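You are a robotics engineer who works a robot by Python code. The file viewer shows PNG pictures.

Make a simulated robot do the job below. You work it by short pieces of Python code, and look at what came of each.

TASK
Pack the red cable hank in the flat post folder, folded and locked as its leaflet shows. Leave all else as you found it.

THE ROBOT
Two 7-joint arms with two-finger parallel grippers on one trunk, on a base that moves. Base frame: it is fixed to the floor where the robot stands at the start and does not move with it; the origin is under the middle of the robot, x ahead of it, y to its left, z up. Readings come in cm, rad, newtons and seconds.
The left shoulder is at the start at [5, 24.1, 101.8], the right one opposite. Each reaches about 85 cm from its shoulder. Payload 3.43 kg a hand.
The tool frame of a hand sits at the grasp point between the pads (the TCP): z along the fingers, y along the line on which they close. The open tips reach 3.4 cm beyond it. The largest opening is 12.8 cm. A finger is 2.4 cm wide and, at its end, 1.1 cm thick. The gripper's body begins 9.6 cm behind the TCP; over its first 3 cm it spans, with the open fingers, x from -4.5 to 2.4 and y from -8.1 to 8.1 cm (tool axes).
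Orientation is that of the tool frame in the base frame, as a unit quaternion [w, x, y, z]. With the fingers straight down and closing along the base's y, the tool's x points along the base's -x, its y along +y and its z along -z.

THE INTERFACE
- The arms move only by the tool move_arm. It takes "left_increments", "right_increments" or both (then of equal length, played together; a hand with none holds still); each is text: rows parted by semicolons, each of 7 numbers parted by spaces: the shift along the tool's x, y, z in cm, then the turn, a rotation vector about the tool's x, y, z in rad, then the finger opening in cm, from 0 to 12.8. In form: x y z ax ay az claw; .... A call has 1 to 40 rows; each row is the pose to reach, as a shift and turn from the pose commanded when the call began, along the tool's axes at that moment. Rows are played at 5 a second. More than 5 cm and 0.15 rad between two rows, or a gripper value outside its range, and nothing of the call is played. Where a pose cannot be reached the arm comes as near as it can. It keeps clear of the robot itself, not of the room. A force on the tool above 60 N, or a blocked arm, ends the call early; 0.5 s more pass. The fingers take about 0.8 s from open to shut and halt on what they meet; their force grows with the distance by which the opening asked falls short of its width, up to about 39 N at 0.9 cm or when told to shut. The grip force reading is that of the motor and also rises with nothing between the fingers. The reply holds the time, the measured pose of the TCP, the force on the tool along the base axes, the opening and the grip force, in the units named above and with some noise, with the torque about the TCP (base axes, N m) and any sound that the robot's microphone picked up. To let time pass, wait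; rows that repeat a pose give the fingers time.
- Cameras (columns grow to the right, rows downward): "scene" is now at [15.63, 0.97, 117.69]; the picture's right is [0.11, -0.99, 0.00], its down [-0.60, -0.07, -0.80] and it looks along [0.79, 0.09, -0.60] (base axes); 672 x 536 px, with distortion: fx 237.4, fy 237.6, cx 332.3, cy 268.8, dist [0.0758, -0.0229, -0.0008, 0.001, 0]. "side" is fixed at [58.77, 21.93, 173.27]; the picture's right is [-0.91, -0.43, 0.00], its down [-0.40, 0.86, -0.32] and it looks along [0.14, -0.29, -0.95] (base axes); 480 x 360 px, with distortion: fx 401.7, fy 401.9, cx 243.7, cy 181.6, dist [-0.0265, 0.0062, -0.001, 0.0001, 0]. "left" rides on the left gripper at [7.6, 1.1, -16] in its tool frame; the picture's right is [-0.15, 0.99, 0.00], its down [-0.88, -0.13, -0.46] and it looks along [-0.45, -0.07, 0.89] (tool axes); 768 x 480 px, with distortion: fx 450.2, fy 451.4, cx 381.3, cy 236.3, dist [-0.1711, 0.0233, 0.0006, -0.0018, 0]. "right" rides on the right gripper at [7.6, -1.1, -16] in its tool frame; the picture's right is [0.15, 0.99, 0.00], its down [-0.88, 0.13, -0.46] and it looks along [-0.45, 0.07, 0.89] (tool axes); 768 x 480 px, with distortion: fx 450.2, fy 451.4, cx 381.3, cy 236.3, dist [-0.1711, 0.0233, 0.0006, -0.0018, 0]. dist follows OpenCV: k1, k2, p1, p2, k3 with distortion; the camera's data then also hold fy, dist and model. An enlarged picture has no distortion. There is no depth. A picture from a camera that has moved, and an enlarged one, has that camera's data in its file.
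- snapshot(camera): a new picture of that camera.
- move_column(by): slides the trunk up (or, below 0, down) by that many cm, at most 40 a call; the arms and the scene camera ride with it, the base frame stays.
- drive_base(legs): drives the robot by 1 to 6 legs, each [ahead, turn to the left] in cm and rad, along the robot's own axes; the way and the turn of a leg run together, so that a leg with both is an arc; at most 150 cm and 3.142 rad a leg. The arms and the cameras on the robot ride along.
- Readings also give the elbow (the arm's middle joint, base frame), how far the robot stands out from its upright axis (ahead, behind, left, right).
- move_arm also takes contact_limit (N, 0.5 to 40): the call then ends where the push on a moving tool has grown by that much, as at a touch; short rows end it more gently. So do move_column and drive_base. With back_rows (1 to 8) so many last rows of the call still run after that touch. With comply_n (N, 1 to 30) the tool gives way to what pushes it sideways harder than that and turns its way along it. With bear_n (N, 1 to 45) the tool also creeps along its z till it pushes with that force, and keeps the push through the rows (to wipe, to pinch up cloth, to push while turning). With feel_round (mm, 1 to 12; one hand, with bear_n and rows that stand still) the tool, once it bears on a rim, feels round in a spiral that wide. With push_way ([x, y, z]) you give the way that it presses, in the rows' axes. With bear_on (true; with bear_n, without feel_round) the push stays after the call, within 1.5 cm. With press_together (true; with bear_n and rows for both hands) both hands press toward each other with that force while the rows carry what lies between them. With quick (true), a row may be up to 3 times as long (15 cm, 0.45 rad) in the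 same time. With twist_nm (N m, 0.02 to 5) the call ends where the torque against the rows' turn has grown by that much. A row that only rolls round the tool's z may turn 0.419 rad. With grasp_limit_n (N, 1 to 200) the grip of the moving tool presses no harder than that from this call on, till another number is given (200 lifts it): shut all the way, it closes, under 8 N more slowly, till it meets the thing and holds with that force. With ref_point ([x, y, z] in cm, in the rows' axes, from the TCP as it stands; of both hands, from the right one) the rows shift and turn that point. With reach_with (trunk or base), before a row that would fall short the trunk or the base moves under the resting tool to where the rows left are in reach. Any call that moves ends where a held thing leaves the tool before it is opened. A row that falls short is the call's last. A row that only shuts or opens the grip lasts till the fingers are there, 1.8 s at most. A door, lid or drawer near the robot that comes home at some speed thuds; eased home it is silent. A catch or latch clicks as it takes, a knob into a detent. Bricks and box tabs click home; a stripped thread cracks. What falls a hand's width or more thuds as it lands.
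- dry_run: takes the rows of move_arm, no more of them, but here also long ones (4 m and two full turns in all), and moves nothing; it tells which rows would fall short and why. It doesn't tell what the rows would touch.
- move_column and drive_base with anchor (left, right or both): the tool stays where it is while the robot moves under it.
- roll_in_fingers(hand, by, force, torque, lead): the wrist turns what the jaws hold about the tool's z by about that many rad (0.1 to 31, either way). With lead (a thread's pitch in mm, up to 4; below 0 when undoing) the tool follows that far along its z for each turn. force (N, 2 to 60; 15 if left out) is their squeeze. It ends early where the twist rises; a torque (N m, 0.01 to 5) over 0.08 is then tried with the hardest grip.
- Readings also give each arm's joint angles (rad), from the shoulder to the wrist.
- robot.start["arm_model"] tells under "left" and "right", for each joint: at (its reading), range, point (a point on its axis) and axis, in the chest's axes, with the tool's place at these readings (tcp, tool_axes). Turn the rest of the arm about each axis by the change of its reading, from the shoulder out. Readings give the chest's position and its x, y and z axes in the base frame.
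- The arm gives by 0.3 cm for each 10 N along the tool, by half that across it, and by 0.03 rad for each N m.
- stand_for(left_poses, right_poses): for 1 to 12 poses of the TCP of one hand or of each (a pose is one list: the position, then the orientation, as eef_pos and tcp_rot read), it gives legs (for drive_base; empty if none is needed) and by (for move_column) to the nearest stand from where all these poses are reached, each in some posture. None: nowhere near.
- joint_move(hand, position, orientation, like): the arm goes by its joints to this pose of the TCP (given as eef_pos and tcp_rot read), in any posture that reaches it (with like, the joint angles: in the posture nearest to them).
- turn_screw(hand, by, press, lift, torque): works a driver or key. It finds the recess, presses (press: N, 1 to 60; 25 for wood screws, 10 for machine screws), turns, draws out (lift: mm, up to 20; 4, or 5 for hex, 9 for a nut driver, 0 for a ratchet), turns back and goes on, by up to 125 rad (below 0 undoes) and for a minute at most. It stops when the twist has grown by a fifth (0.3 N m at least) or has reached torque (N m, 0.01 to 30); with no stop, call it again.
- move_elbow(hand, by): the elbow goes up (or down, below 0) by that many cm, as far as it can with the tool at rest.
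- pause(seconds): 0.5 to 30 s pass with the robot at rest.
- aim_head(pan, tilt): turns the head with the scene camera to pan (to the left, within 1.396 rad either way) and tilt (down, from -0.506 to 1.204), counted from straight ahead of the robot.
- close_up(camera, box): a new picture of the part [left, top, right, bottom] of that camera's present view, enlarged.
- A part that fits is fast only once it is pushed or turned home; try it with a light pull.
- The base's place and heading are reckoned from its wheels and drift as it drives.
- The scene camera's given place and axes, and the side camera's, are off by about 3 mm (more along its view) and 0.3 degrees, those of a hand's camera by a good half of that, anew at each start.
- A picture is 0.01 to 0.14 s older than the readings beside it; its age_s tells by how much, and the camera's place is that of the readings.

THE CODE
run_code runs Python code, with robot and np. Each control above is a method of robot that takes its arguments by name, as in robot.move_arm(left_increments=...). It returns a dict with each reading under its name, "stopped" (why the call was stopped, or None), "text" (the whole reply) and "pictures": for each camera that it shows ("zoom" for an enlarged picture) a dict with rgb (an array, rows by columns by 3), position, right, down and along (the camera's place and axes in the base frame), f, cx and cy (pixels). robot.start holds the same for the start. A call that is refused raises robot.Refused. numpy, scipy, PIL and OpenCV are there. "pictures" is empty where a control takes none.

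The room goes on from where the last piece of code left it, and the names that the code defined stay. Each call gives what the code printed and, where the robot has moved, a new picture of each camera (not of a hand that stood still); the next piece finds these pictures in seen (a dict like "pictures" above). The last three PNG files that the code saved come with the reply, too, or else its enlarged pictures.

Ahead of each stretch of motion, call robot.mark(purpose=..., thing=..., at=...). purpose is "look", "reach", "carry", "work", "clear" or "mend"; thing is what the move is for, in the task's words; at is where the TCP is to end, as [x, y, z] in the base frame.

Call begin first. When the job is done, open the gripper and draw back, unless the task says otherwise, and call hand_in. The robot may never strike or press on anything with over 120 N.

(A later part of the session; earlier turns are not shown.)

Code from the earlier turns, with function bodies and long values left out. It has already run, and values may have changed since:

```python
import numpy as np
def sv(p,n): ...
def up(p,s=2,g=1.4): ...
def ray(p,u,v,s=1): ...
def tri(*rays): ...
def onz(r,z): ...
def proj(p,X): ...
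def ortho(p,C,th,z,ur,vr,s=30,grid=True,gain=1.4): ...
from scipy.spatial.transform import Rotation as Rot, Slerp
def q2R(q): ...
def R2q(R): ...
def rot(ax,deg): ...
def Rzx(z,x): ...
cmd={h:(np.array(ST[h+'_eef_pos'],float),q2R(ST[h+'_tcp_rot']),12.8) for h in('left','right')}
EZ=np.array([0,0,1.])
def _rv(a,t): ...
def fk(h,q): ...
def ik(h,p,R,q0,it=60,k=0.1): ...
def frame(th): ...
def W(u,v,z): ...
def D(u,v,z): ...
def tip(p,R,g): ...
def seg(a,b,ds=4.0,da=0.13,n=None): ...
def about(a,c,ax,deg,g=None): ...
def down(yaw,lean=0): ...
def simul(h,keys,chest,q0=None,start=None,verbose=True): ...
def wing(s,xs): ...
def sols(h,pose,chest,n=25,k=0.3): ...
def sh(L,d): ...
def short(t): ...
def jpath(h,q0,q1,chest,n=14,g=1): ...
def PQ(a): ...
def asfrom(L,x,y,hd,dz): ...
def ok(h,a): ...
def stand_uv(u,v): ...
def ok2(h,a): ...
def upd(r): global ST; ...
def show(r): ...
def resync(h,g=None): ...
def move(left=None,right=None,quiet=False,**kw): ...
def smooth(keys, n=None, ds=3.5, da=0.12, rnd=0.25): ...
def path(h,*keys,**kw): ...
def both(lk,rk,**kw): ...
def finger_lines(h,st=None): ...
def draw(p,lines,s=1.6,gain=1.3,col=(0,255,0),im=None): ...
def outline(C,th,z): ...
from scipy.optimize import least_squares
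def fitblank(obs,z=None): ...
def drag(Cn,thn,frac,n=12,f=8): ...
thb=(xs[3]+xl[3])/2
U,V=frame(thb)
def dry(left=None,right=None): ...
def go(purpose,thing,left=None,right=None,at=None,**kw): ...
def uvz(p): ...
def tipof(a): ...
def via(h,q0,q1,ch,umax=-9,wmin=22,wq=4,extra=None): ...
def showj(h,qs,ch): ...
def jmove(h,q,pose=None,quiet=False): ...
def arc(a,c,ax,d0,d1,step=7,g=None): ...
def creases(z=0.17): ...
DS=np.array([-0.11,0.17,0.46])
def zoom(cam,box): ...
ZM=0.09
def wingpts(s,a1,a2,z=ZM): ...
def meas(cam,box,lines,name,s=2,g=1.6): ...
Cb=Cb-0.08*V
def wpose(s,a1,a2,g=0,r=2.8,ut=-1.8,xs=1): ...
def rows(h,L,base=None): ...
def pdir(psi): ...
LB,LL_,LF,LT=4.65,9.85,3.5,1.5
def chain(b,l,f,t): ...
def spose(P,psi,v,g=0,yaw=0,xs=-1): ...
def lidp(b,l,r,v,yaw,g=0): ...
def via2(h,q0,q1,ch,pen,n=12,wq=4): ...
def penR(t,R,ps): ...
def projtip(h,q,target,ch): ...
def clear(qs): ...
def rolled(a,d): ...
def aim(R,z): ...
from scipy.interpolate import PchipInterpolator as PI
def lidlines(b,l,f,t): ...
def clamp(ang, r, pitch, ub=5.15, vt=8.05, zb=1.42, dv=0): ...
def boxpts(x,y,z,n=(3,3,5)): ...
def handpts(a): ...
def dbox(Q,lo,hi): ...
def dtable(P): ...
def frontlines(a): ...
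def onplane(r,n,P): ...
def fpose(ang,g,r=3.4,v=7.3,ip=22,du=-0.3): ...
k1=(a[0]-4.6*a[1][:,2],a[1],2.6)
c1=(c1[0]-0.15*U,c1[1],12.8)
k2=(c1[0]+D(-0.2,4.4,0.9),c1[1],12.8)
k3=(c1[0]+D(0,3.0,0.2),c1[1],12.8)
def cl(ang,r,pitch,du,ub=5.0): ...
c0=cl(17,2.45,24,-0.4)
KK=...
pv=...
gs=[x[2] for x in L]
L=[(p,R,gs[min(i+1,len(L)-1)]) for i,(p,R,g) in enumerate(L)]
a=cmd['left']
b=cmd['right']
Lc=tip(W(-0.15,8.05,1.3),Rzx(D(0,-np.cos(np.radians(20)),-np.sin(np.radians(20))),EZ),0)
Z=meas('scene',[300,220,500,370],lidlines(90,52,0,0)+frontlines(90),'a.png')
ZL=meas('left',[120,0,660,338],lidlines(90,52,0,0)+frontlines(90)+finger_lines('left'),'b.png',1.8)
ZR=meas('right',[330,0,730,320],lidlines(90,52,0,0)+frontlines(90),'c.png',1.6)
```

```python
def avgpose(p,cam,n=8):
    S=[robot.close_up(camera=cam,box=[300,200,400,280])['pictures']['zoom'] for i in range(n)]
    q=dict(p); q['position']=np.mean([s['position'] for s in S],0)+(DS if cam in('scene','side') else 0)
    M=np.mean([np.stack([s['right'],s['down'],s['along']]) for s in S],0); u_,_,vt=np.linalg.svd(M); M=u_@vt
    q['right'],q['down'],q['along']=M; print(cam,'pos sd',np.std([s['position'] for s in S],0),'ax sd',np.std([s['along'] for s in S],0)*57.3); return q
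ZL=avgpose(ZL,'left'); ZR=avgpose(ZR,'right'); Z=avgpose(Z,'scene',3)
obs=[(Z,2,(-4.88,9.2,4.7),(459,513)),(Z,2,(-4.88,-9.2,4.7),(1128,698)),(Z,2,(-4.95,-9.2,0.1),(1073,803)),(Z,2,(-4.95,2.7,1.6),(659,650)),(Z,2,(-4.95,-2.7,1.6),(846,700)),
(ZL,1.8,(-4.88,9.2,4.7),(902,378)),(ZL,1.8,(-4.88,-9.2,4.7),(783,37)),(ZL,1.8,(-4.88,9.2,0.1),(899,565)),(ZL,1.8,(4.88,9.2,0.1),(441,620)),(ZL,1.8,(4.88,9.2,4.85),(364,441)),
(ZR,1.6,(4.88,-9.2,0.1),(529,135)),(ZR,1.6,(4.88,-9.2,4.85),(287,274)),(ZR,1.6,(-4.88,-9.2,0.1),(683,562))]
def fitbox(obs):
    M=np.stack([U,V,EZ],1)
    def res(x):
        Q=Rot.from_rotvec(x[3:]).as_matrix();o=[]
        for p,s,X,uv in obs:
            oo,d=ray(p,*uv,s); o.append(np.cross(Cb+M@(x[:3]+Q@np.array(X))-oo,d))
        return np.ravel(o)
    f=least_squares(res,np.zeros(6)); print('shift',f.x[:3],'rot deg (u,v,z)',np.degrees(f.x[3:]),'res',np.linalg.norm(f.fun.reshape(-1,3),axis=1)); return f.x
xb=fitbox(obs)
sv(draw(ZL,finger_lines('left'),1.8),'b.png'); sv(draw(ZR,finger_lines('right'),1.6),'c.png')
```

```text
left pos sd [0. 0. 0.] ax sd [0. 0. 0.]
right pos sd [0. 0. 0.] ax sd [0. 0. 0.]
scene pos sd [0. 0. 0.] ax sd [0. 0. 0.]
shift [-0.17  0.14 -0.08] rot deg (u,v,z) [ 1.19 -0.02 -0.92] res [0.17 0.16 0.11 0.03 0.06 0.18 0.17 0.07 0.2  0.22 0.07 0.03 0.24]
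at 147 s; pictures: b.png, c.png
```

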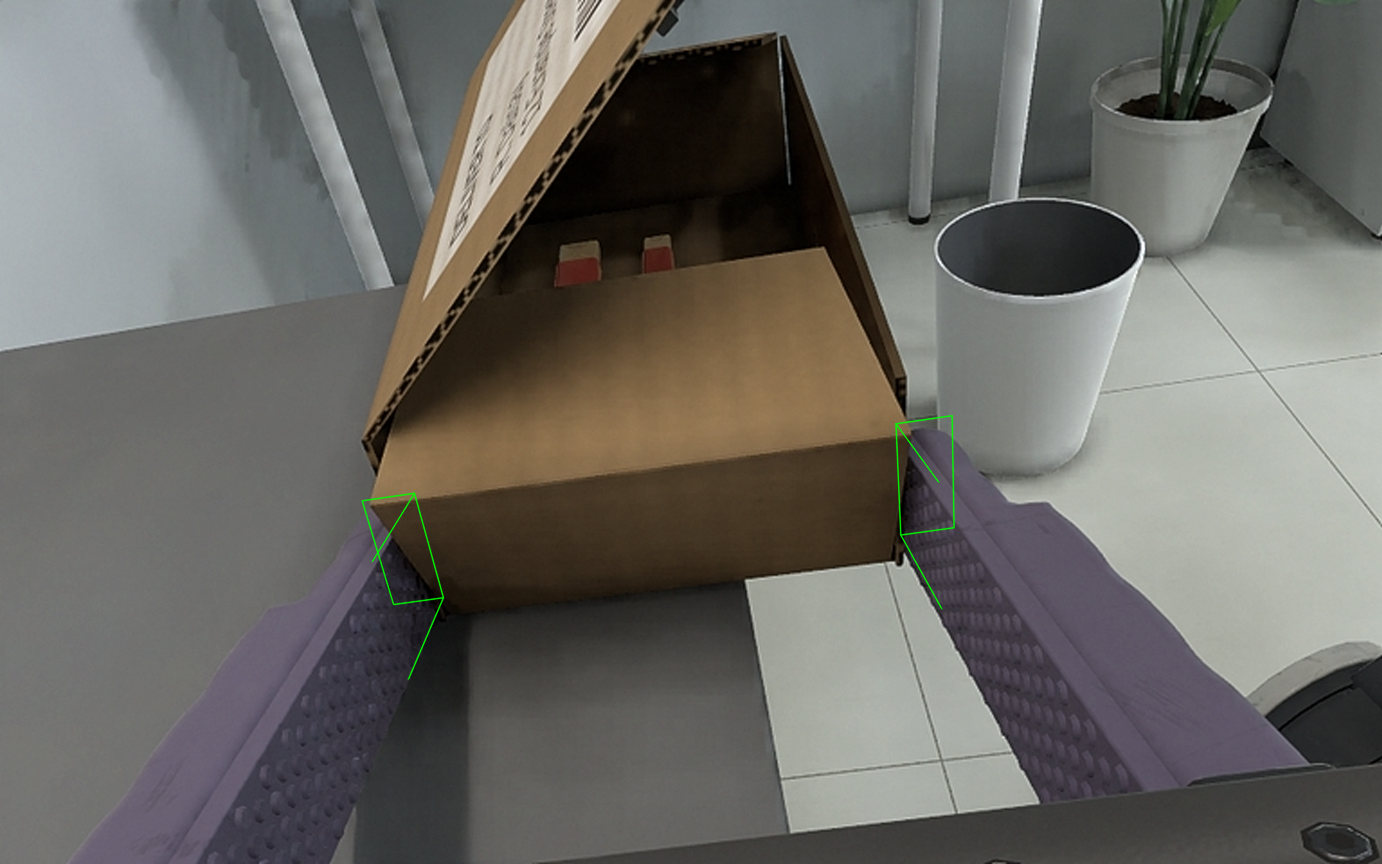

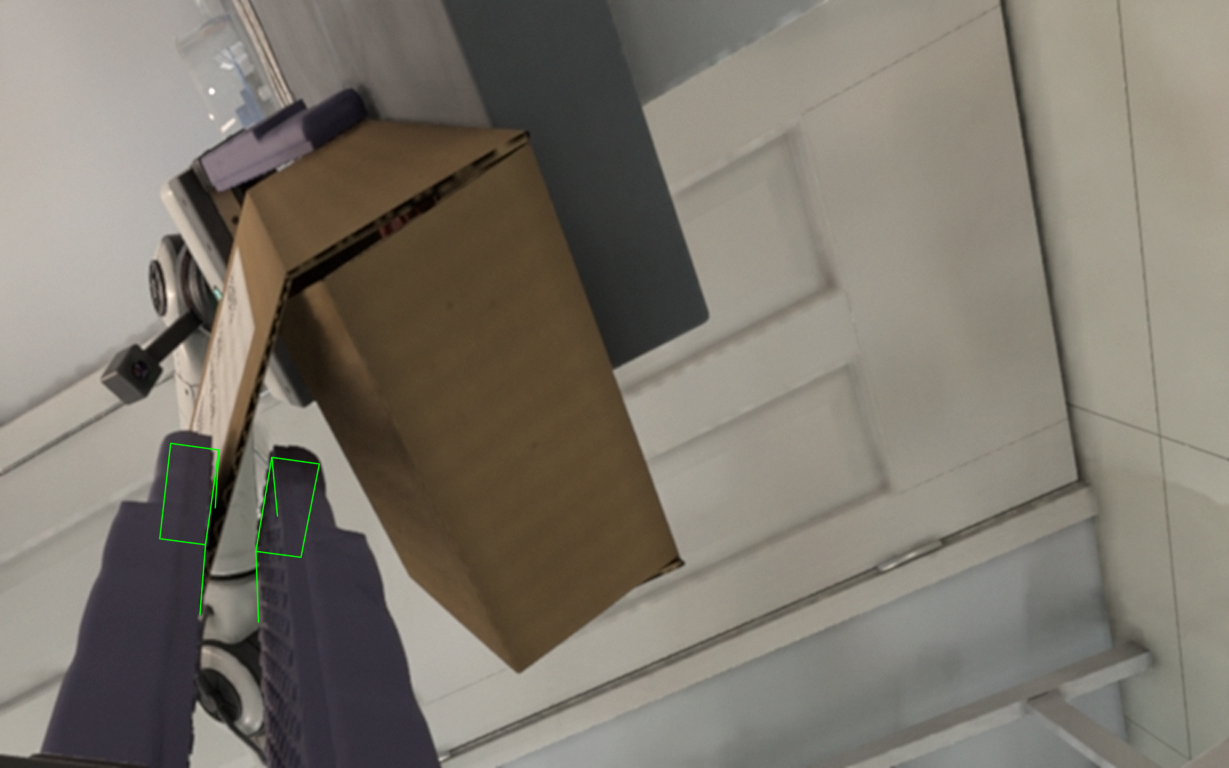

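```python
Cb=Cb-0.2*U+0.12*V; thb-=np.radians(0.9); U,V=frame(thb)
f=PI([0,1,2,3,4,5],np.array([[52,6,-7.1],[61,8.8,-6.5],[71,11.4,-4],[81,13,-1.5],[88,14.0,0.4],[90,14.6,0.8]]))
L=[lidp(90,l,r,v,0,1.2) for l,r,v in f(np.linspace(0,5,16)[1:])]
go('work','lid of the post folder',right=L+L[-1:]*2)
Z=meas('scene',[320,240,520,390],lidlines(90,88,0,0)+frontlines(90)+finger_lines('right'),'a.png')
ZL=meas('left',[200,0,660,288],lidlines(90,88,0,0)+finger_lines('right'),'b.png',1.8)
ZR=meas('right',[200,0,640,275],lidlines(90,88,0,0)+frontlines(90)+finger_lines('right'),'c.png',1.8)
```

```text
t 150.9 stopped None chest [-0.02, 0.03, 101.82]
left tip uvz [-0.11  7.96  1.3 ] z [ 0.02 -0.94 -0.34] x [ 0.01 -0.34  0.94] F [ 0.12 -0.07 -0.2 ] T [ 0.03 -0.09 -0.02] w 9.76 gf 8.1 q [ 1.66  0.14 -2.52  0.69 -2.58 -1.36  1.15]
right tip uvz [-9.74  0.8   4.7 ] z [0. 1. 0.] x [ 1. -0.  0.] F [-0.58 -0.15  0.8 ] T [0.02 0.   0.03] w 1.22 gf 0.5 q [ 0.68  1.15 -1.04  1.87 -0.17  0.68 -0.31]
   left_mean force : [-0.56, 0.2, 0.11]
   right_mean force : [-0.02, 0.06, 0.39]
   right joints allow a turn about the tool's z of : [4.014, -3.316]
at 151 s; pictures: scene, right, side, a.png, b.png, c.png
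```

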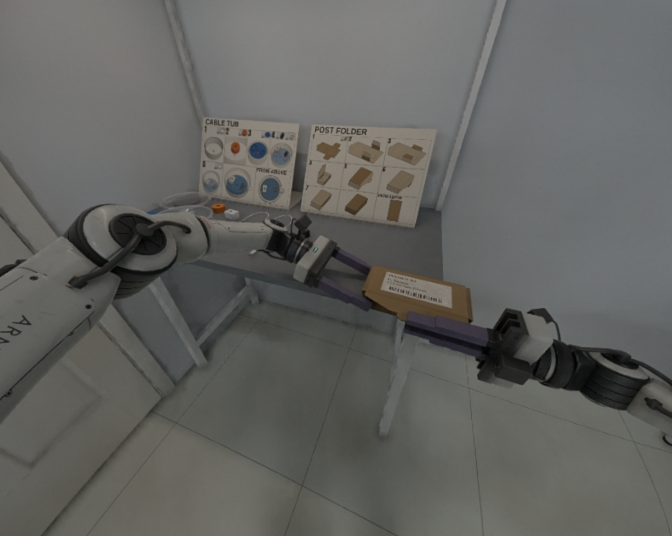

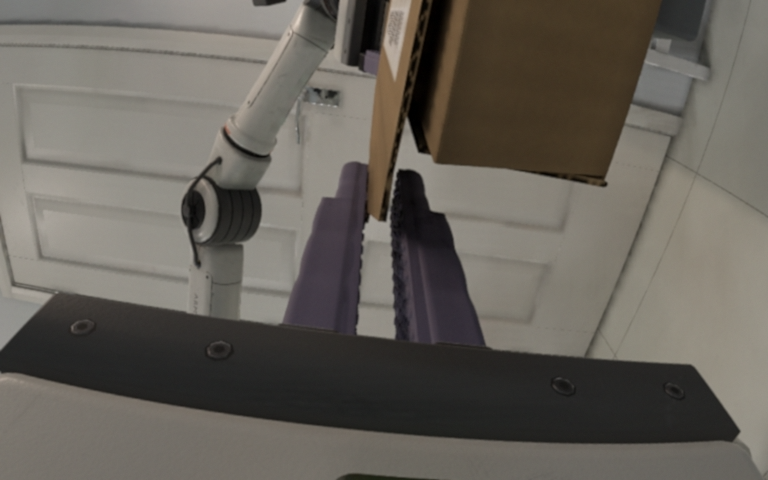

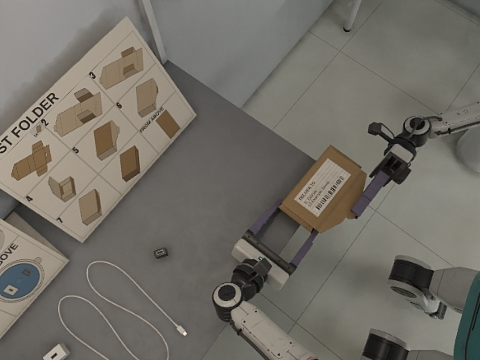

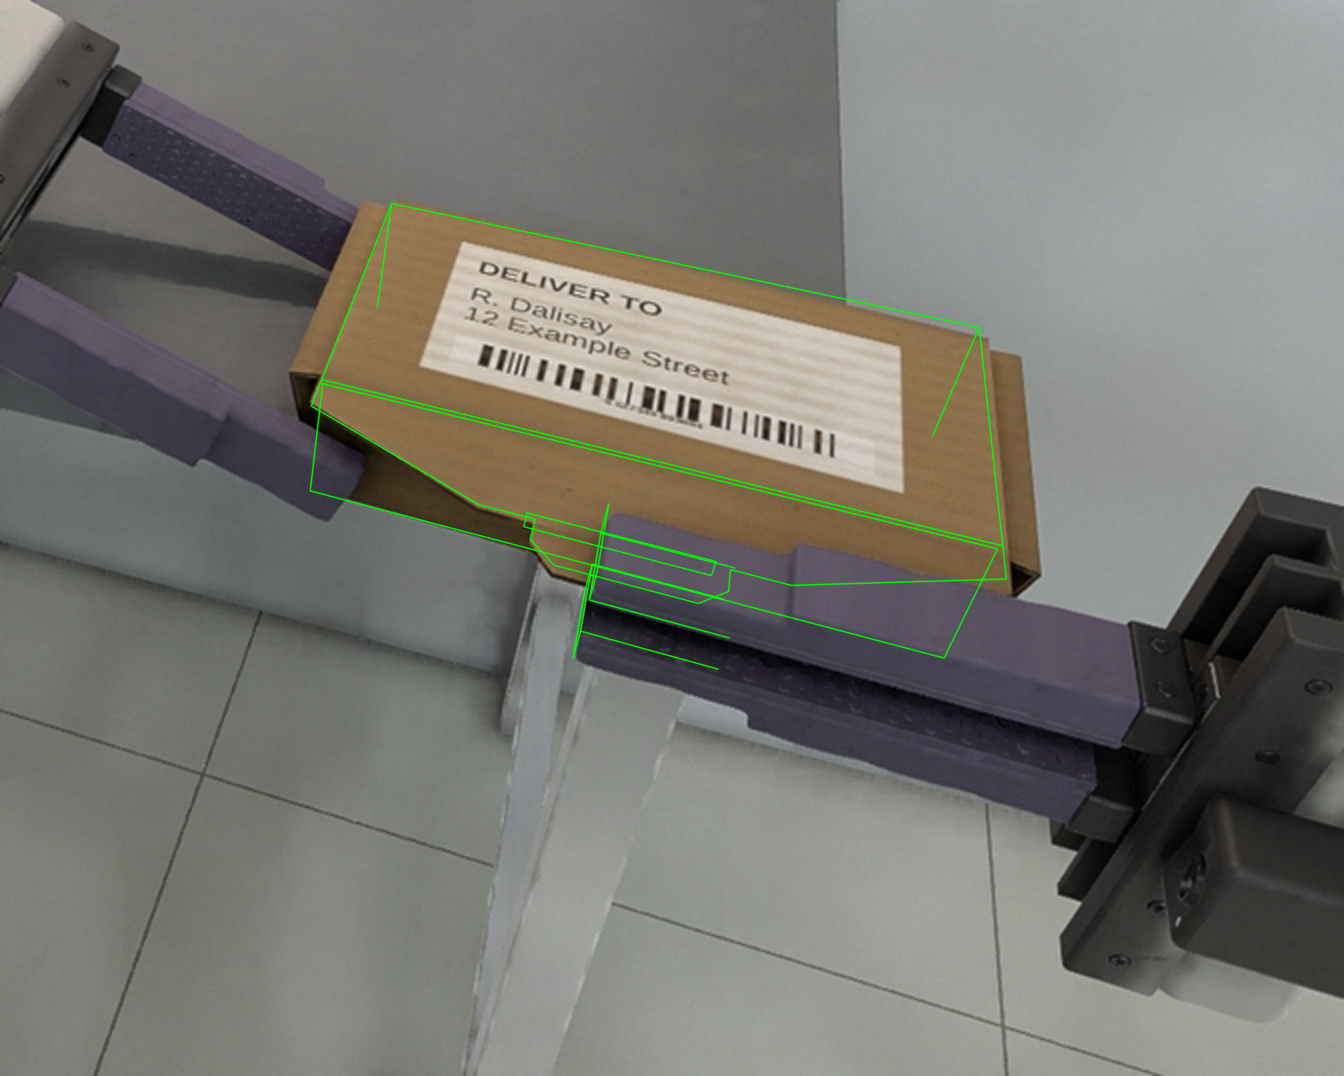

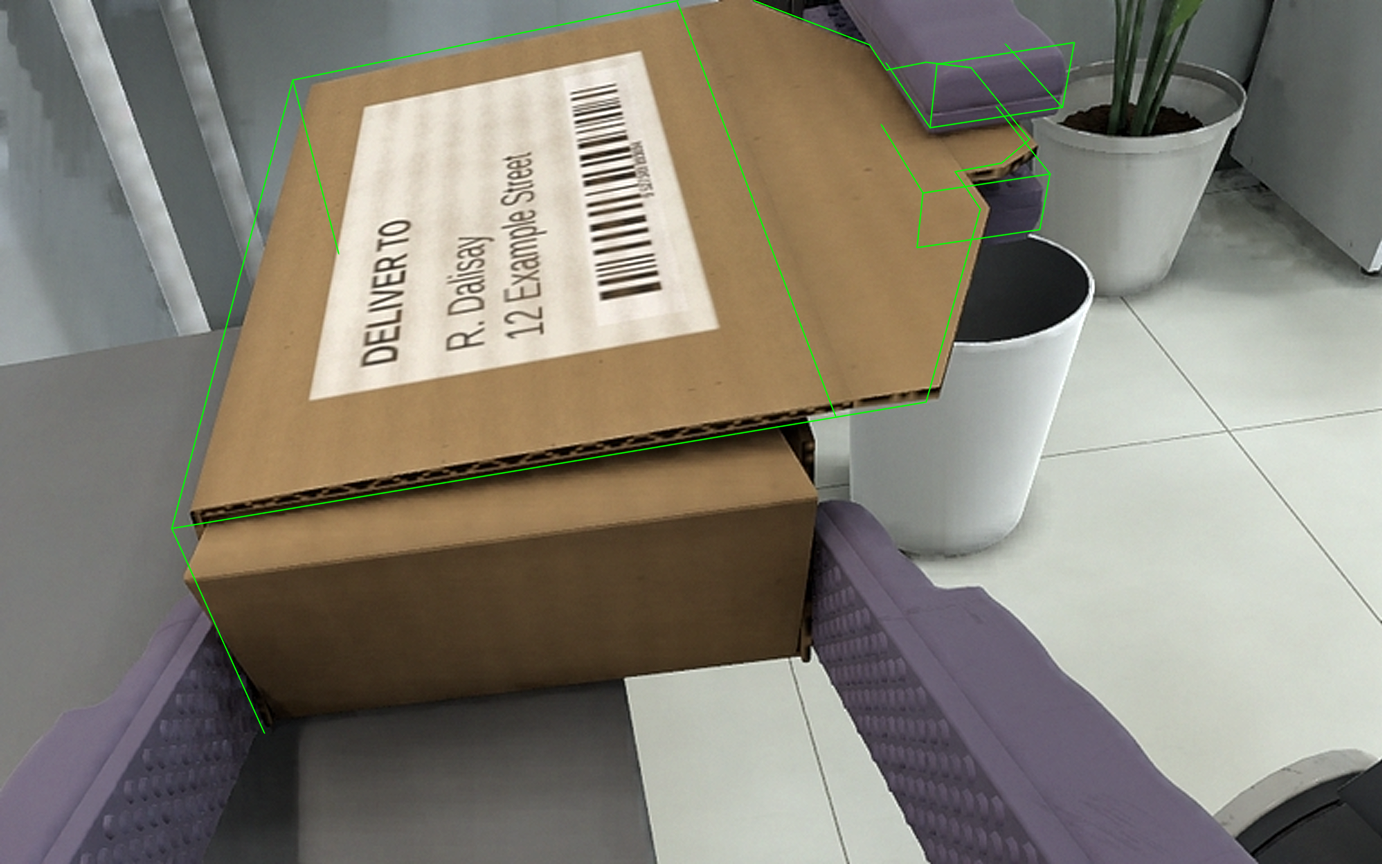

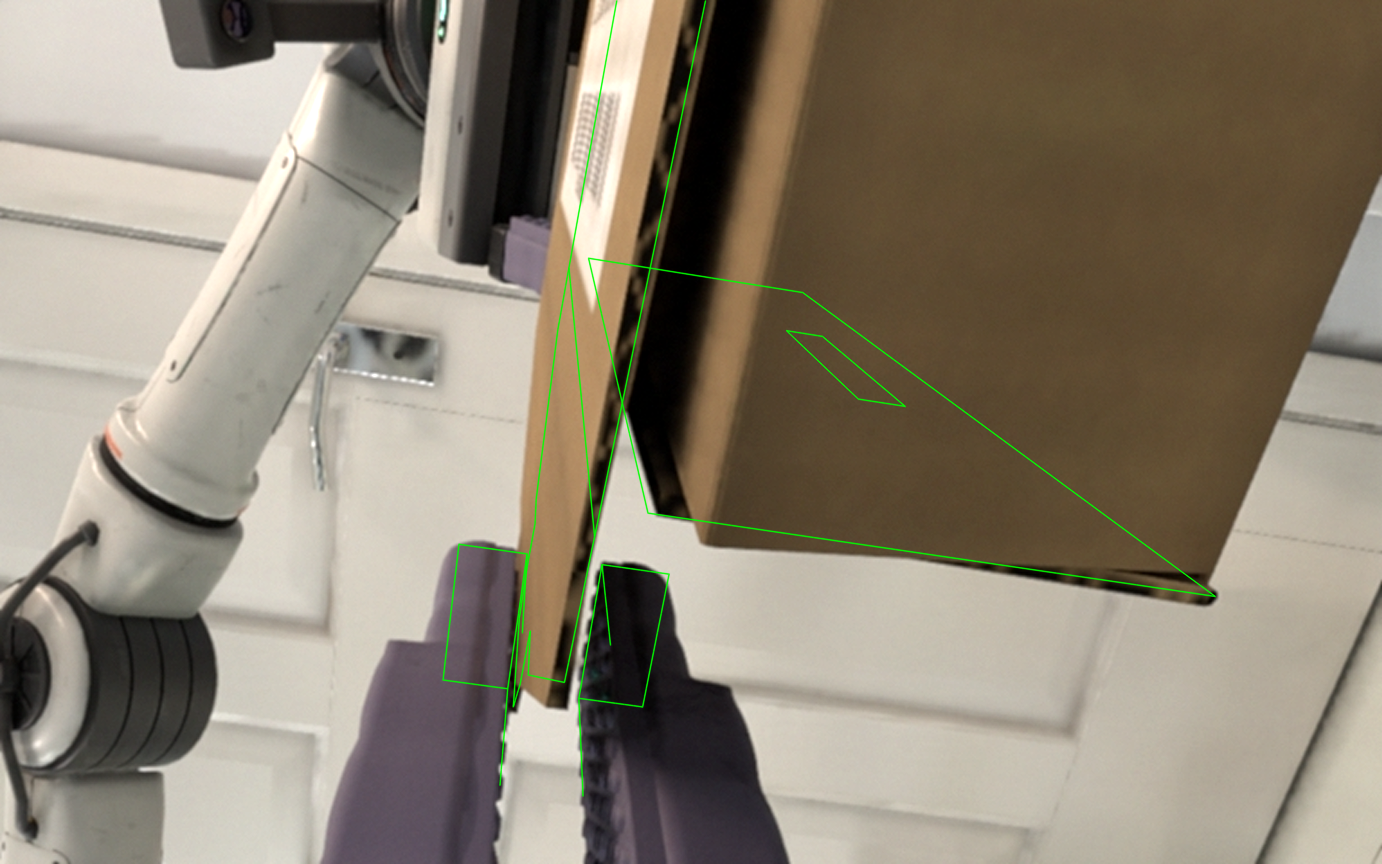

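```python
HL=np.array([4.62,4.83])
def chain(b,l,f,t):
    p=[W(4.8,0,ZM),W(HL[0],0,HL[1])]; psi=90
    for a,n in zip((l,f,t),(LL_,LF,LT)): psi+=a; p.append(p[-1]+n*pdir(psi))
    return p
def tabp(l,t,g=0,a=0.6,fl=0):
    psi=90+l+fl; K=chain(90,l,fl,0)[3]+0.08*pdir(psi+90)
    return spose(K+(a+1.2)*pdir(psi+t)-0.08*pdir(psi+t+90),psi+t,0.9,g)
go('work','locking tab of the post folder',right=[tabp(89.5,0,1.2),tabp(88.6,0),tabp(88.6,0),tabp(88.6,0)],at=tabp(88.6,103)[0],grasp_limit_n=8,quiet=True)
L=[tabp(88.6,t) for t in np.linspace(0,103,15)[1:]]
go(None,None,right=L+L[-1:]*2)
Z=meas('scene',[340,260,500,380],lidlines(90,88.6,0,103),'a.png')
ZL=meas('left',[340,0,660,200],lidlines(90,88.6,0,103),'b.png',1.8)
ZR=meas('right',[200,40,600,290],lidlines(90,88.6,0,103)+finger_lines('right'),'c.png',1.8)
```

```text
t 155.4 stopped None chest [-0.02, 0.03, 101.85]
left tip uvz [-0.06  7.98  1.32] z [ 0.02 -0.94 -0.34] x [ 0.01 -0.34  0.94] F [ 0.97  0.24 -0.6 ] T [ 0.04 -0.05  0.04] w 9.76 gf 8.0 q [ 1.66  0.14 -2.52  0.69 -2.58 -1.36  1.15]
right tip uvz [-8.51  0.92  3.22] z [-0.  1.  0.] x [-0.2  -0.    0.98] F [-0.46 -0.22  1.  ] T [ 0.06  0.02 -0.01] w 0.09 gf 38.9 q [ 0.39  0.96 -0.63  1.78 -0.56  0.8  -1.81]
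   left_mean force : [0.2, 0.39, 0.26]
   right_mean force : [-0.08, -0.54, 0.52]
   right joints allow a turn about the tool's z of : [5.76, -1.571]
at 155 s; pictures: scene, right, side, a.png, b.png, c.png
```

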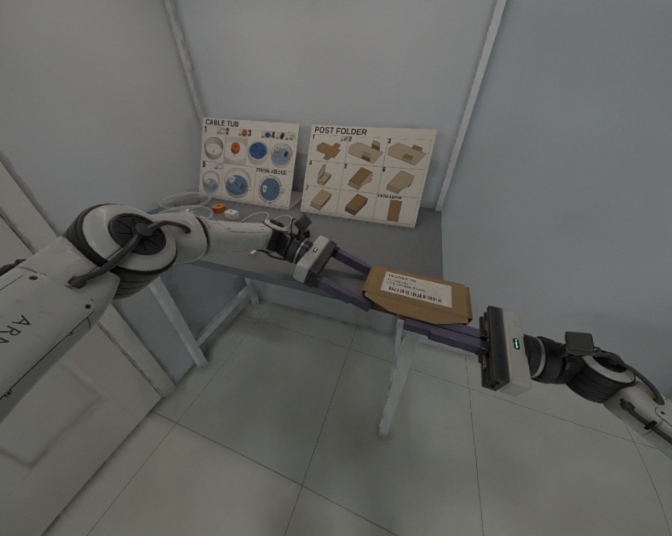

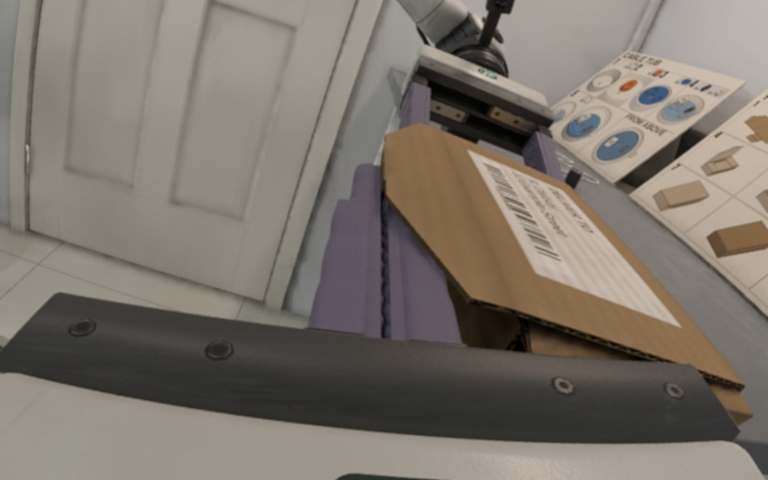

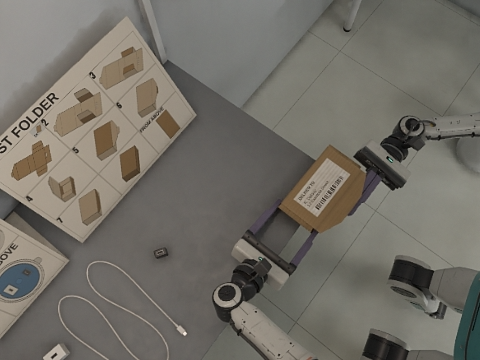

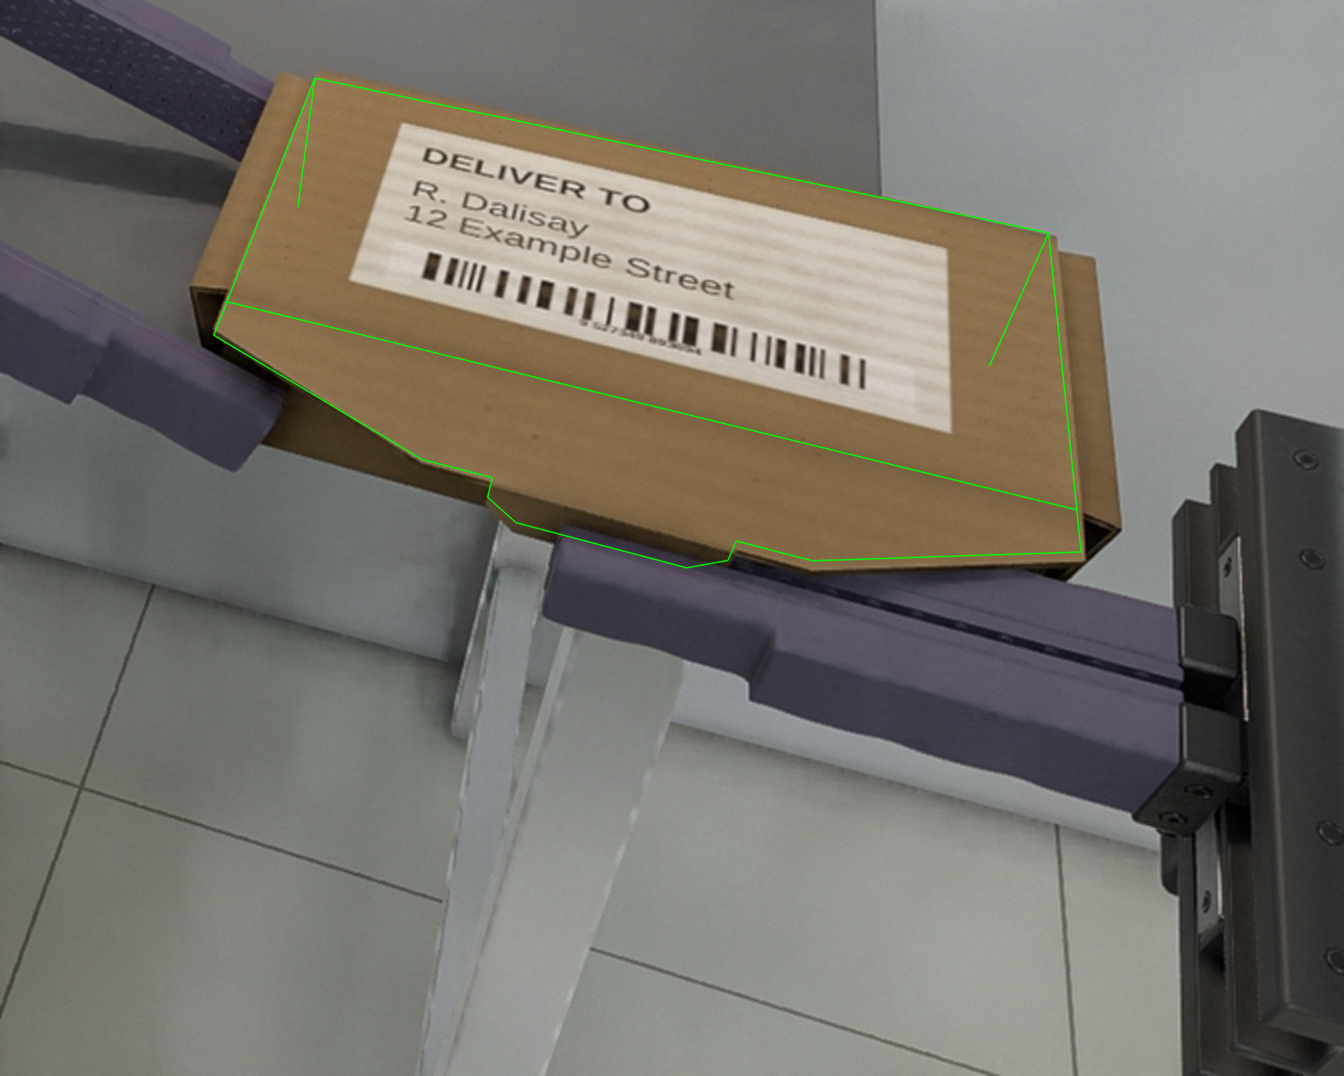

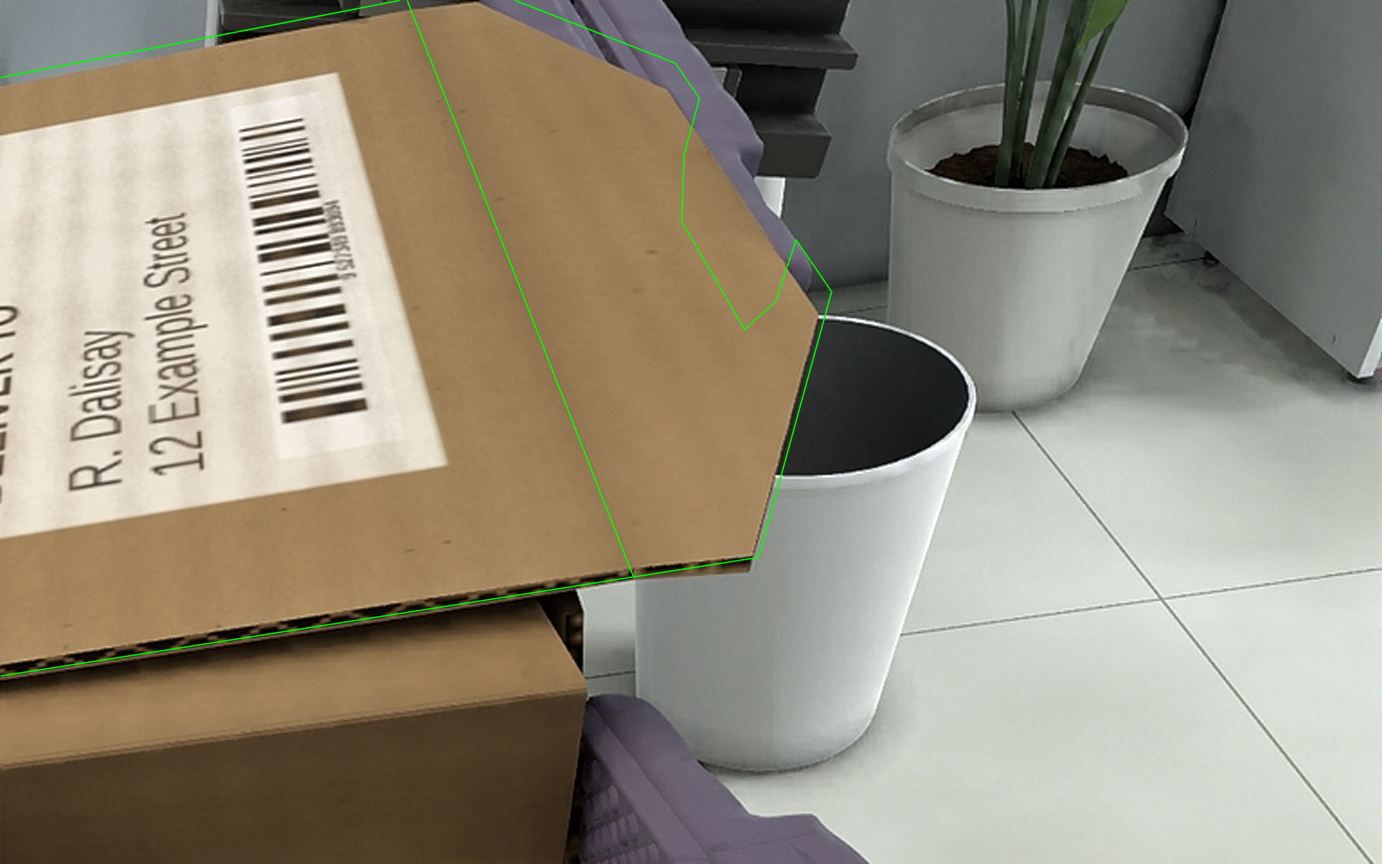

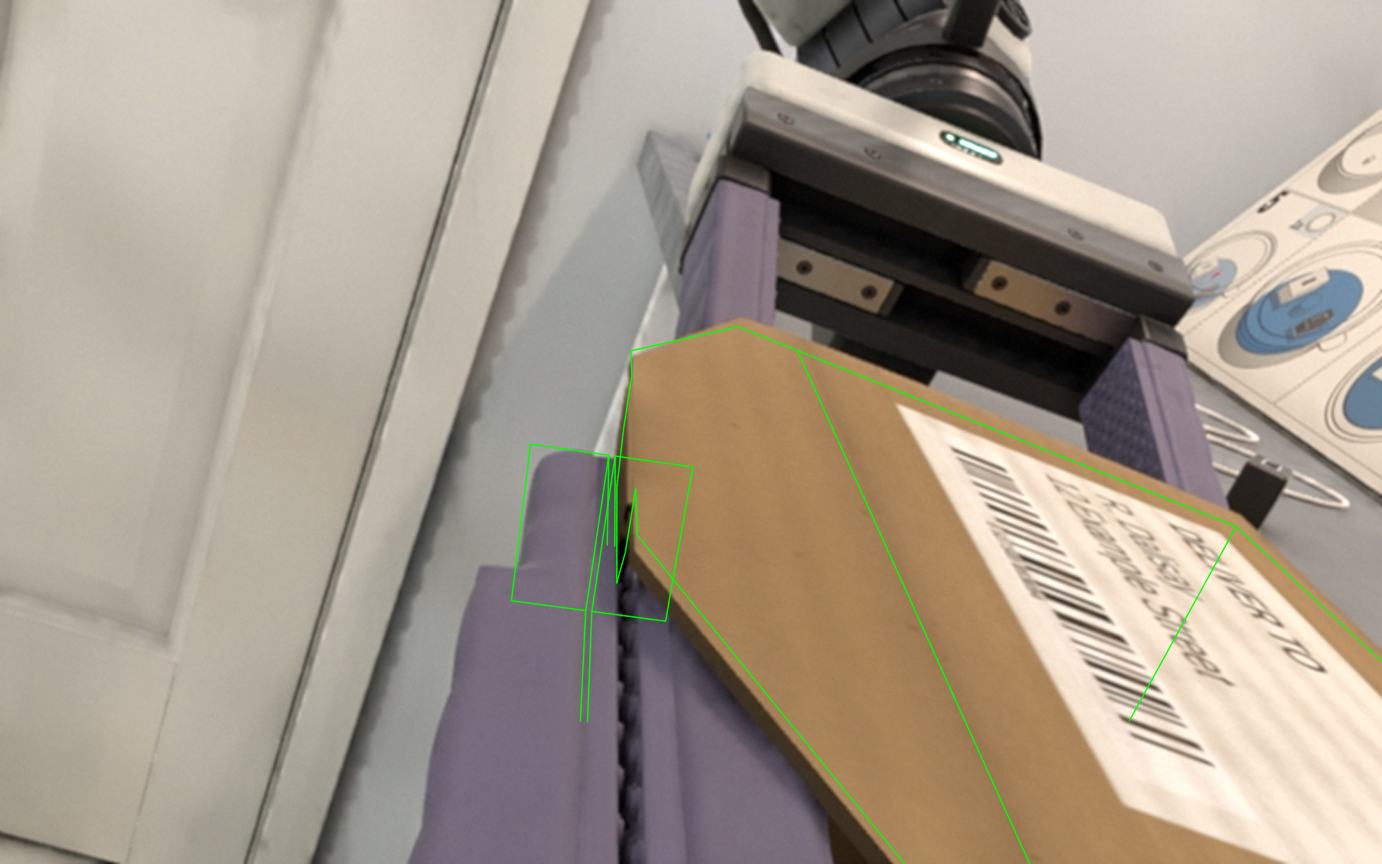

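```python
L=[tabp(88.6-41.6*t,103-55*t) for t in np.arange(1,14)/13]
L+=[tabp(47,48,1.0),tabp(47,48,1.8),tabp(47,48,1.8,a=1.3),tabp(47,48,1.8,a=2.1)]
def sq(l,xc,nB,g,fl=0,be=0,v=0.9):
    # gripper in the flap's frame: xc = finger middle along the flap from the tab crease, nB = inner pad's offset toward the inside
    psi=90+l+fl; K=chain(90,l,fl,0)[3]
    return spose(K+xc*pdir(psi)+nB*pdir(psi+90)-g/2*pdir(psi+90-be),psi-be,v,g)
L+=seg(L[-1],sq(47,3.2,0.9,1.8),n=7)
go('reach','locking tab of the post folder',right=L,grasp_limit_n=200)
Z=meas('scene',[340,220,540,370],lidlines(90,47,0,48),'a.png')
ZR=meas('right',[220,20,580,245],lidlines(90,47,0,48)+finger_lines('right'),'c.png',1.8)
```

```text
t 161.3 stopped None chest [-0.03, 0.03, 101.62]
left tip uvz [-0.11  7.95  1.29] z [ 0.02 -0.94 -0.35] x [ 0.01 -0.35  0.94] F [ 0.39  0.1  -0.4 ] T [ 0.05 -0.05  0.02] w 9.77 gf 8.7 q [ 1.66  0.14 -2.52  0.69 -2.58 -1.36  1.15]
right tip uvz [-7.35  0.93 16.08] z [0. 1. 0.] x [ 0.73  0.   -0.68] F [ 0.34  1.12 -0.2 ] T [ 0.01 -0.01 -0.03] w 1.78 gf 0.1 q [ 1.13  1.22 -1.23  1.92 -0.14  0.65  0.72]
   right joints allow a turn about the tool's z of : [2.967, -4.538]
at 161 s; pictures: scene, right, side, a.png, c.png
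```

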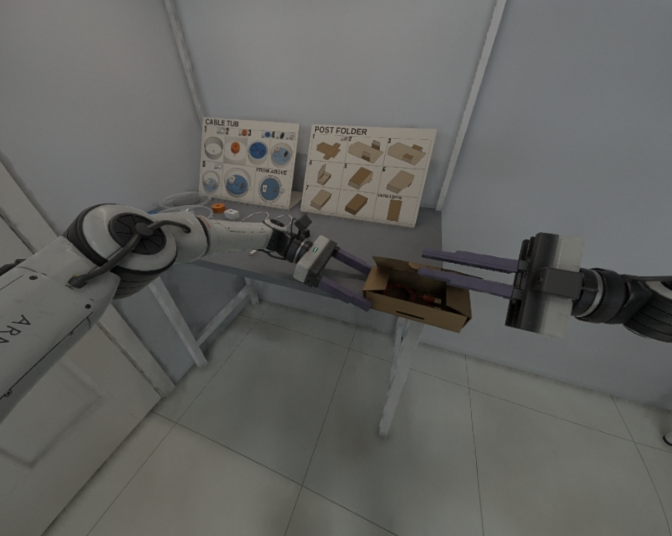

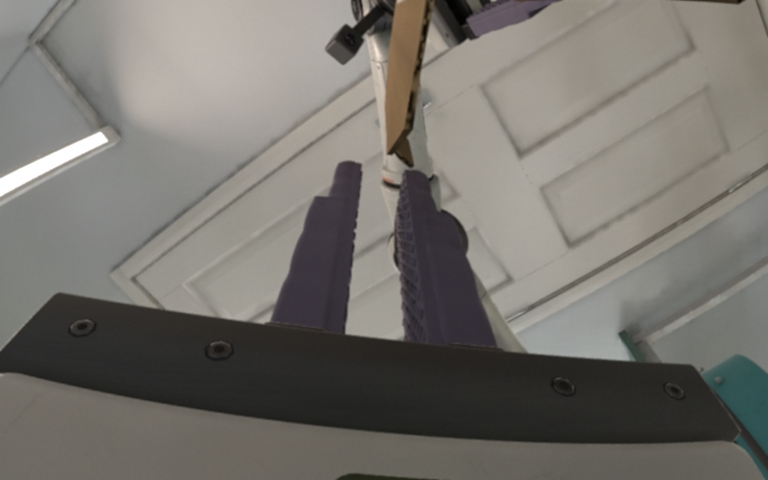

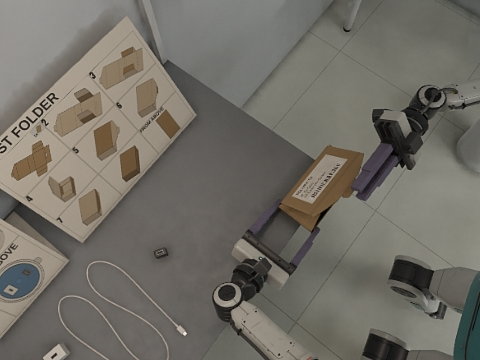

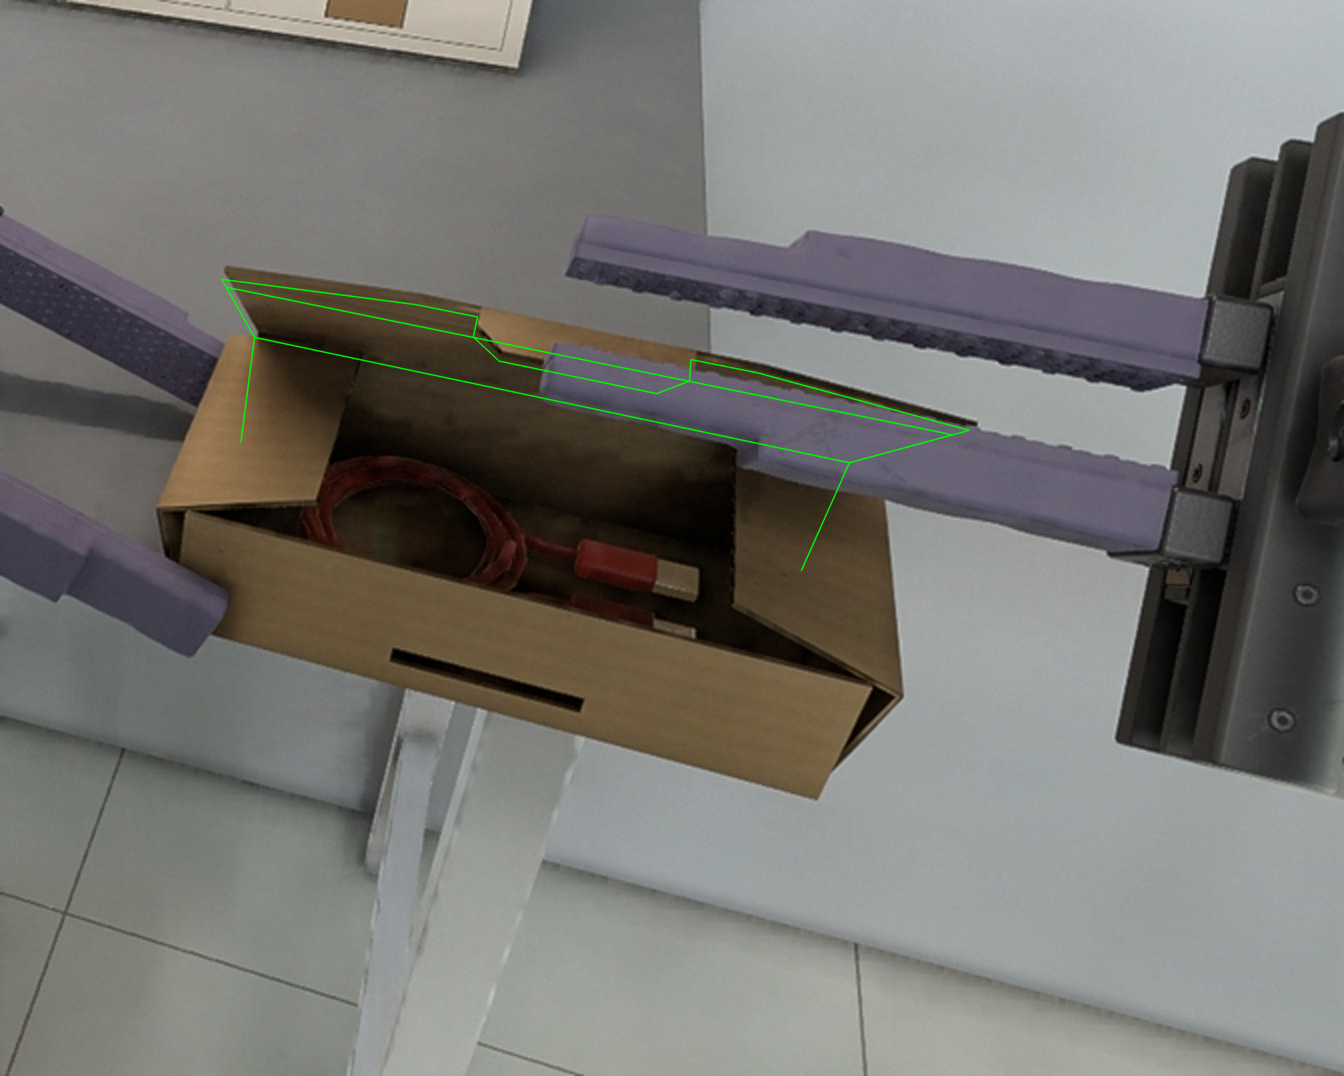

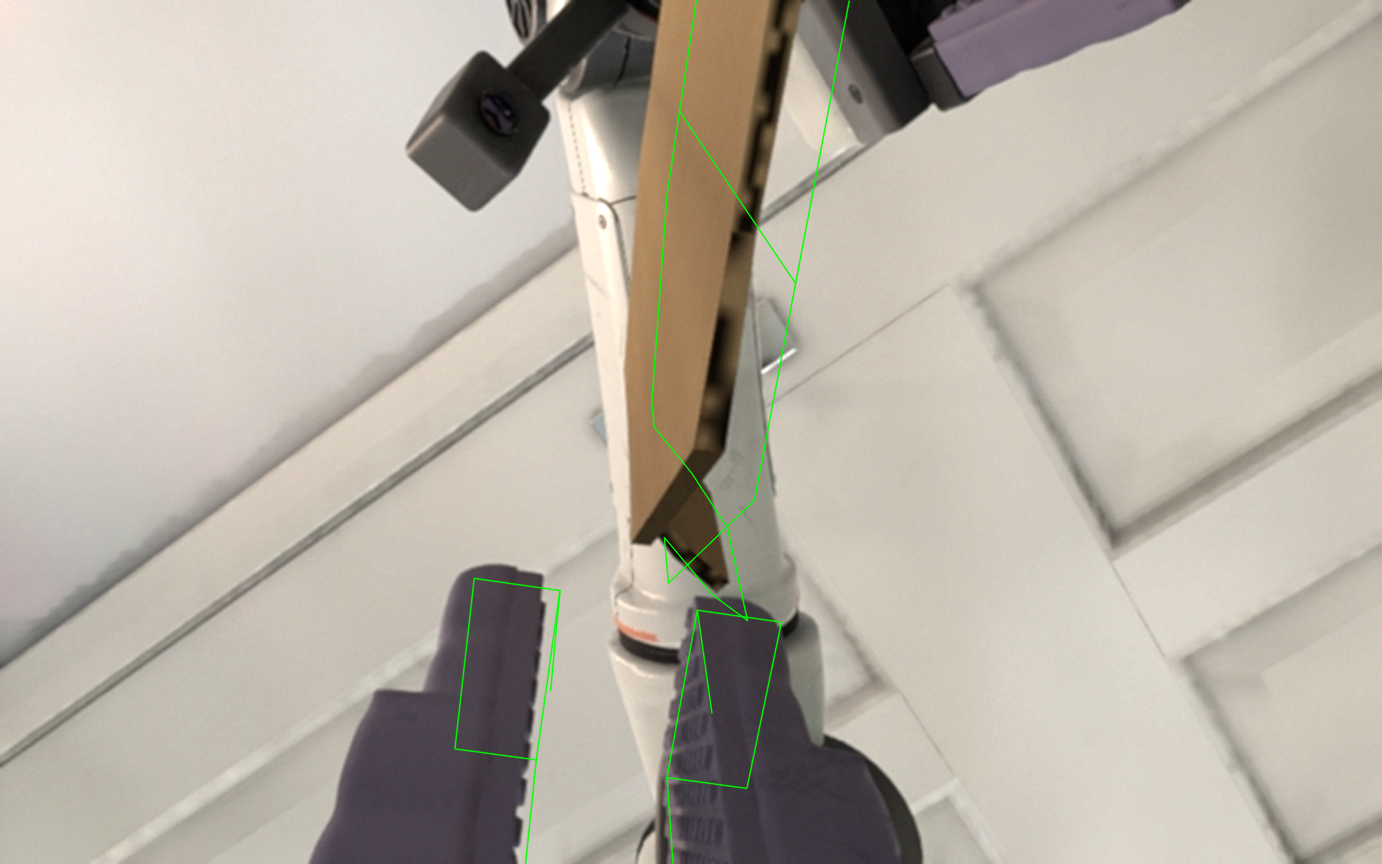

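```python
L=[sq(46,2.8,0.6,1.2),sq(46,2.4,0.6,1.2),sq(46,2.0,0.62,1.2),sq(46,1.7,0.8,1.2),sq(46,1.4,0.92,1.2),sq(46,1.1,0.95,1.2),sq(46,0.7,0.95,1.2),sq(46,0.3,0.95,1.2),sq(46,-0.2,0.95,1.2),sq(46,-0.75,0.95,1.2)]
go('work','locking tab of the post folder',right=L+L[-1:],contact_limit=7)
Z=meas('scene',[340,220,540,370],lidlines(90,46,0,150)+frontlines(90),'a.png')
ZR=meas('right',[220,20,580,245],lidlines(90,46,0,150)+finger_lines('right'),'c.png',1.8)
```

```text
t 163.8 stopped None chest [-0.03, 0.04, 101.63]
left tip uvz [-0.09  7.96  1.29] z [ 0.02 -0.94 -0.34] x [ 0.01 -0.34  0.94] F [ 0.61  0.87 -0.2 ] T [0.08 0.02 0.07] w 9.77 gf 9.1 q [ 1.66  0.14 -2.52  0.7  -2.58 -1.36  1.15]
right tip uvz [-4.65  0.96 13.23] z [-0.  1. -0.] x [ 0.72  0.   -0.69] F [-1.26 -0.32  0.9 ] T [ 0.04 -0.01  0.  ] w 1.19 gf 0.6 q [ 1.09  1.14 -1.24  1.77 -0.14  0.72  0.68]
   right joints allow a turn about the tool's z of : [2.967, -4.363]
at 164 s; pictures: scene, right, side, a.png, c.png
```

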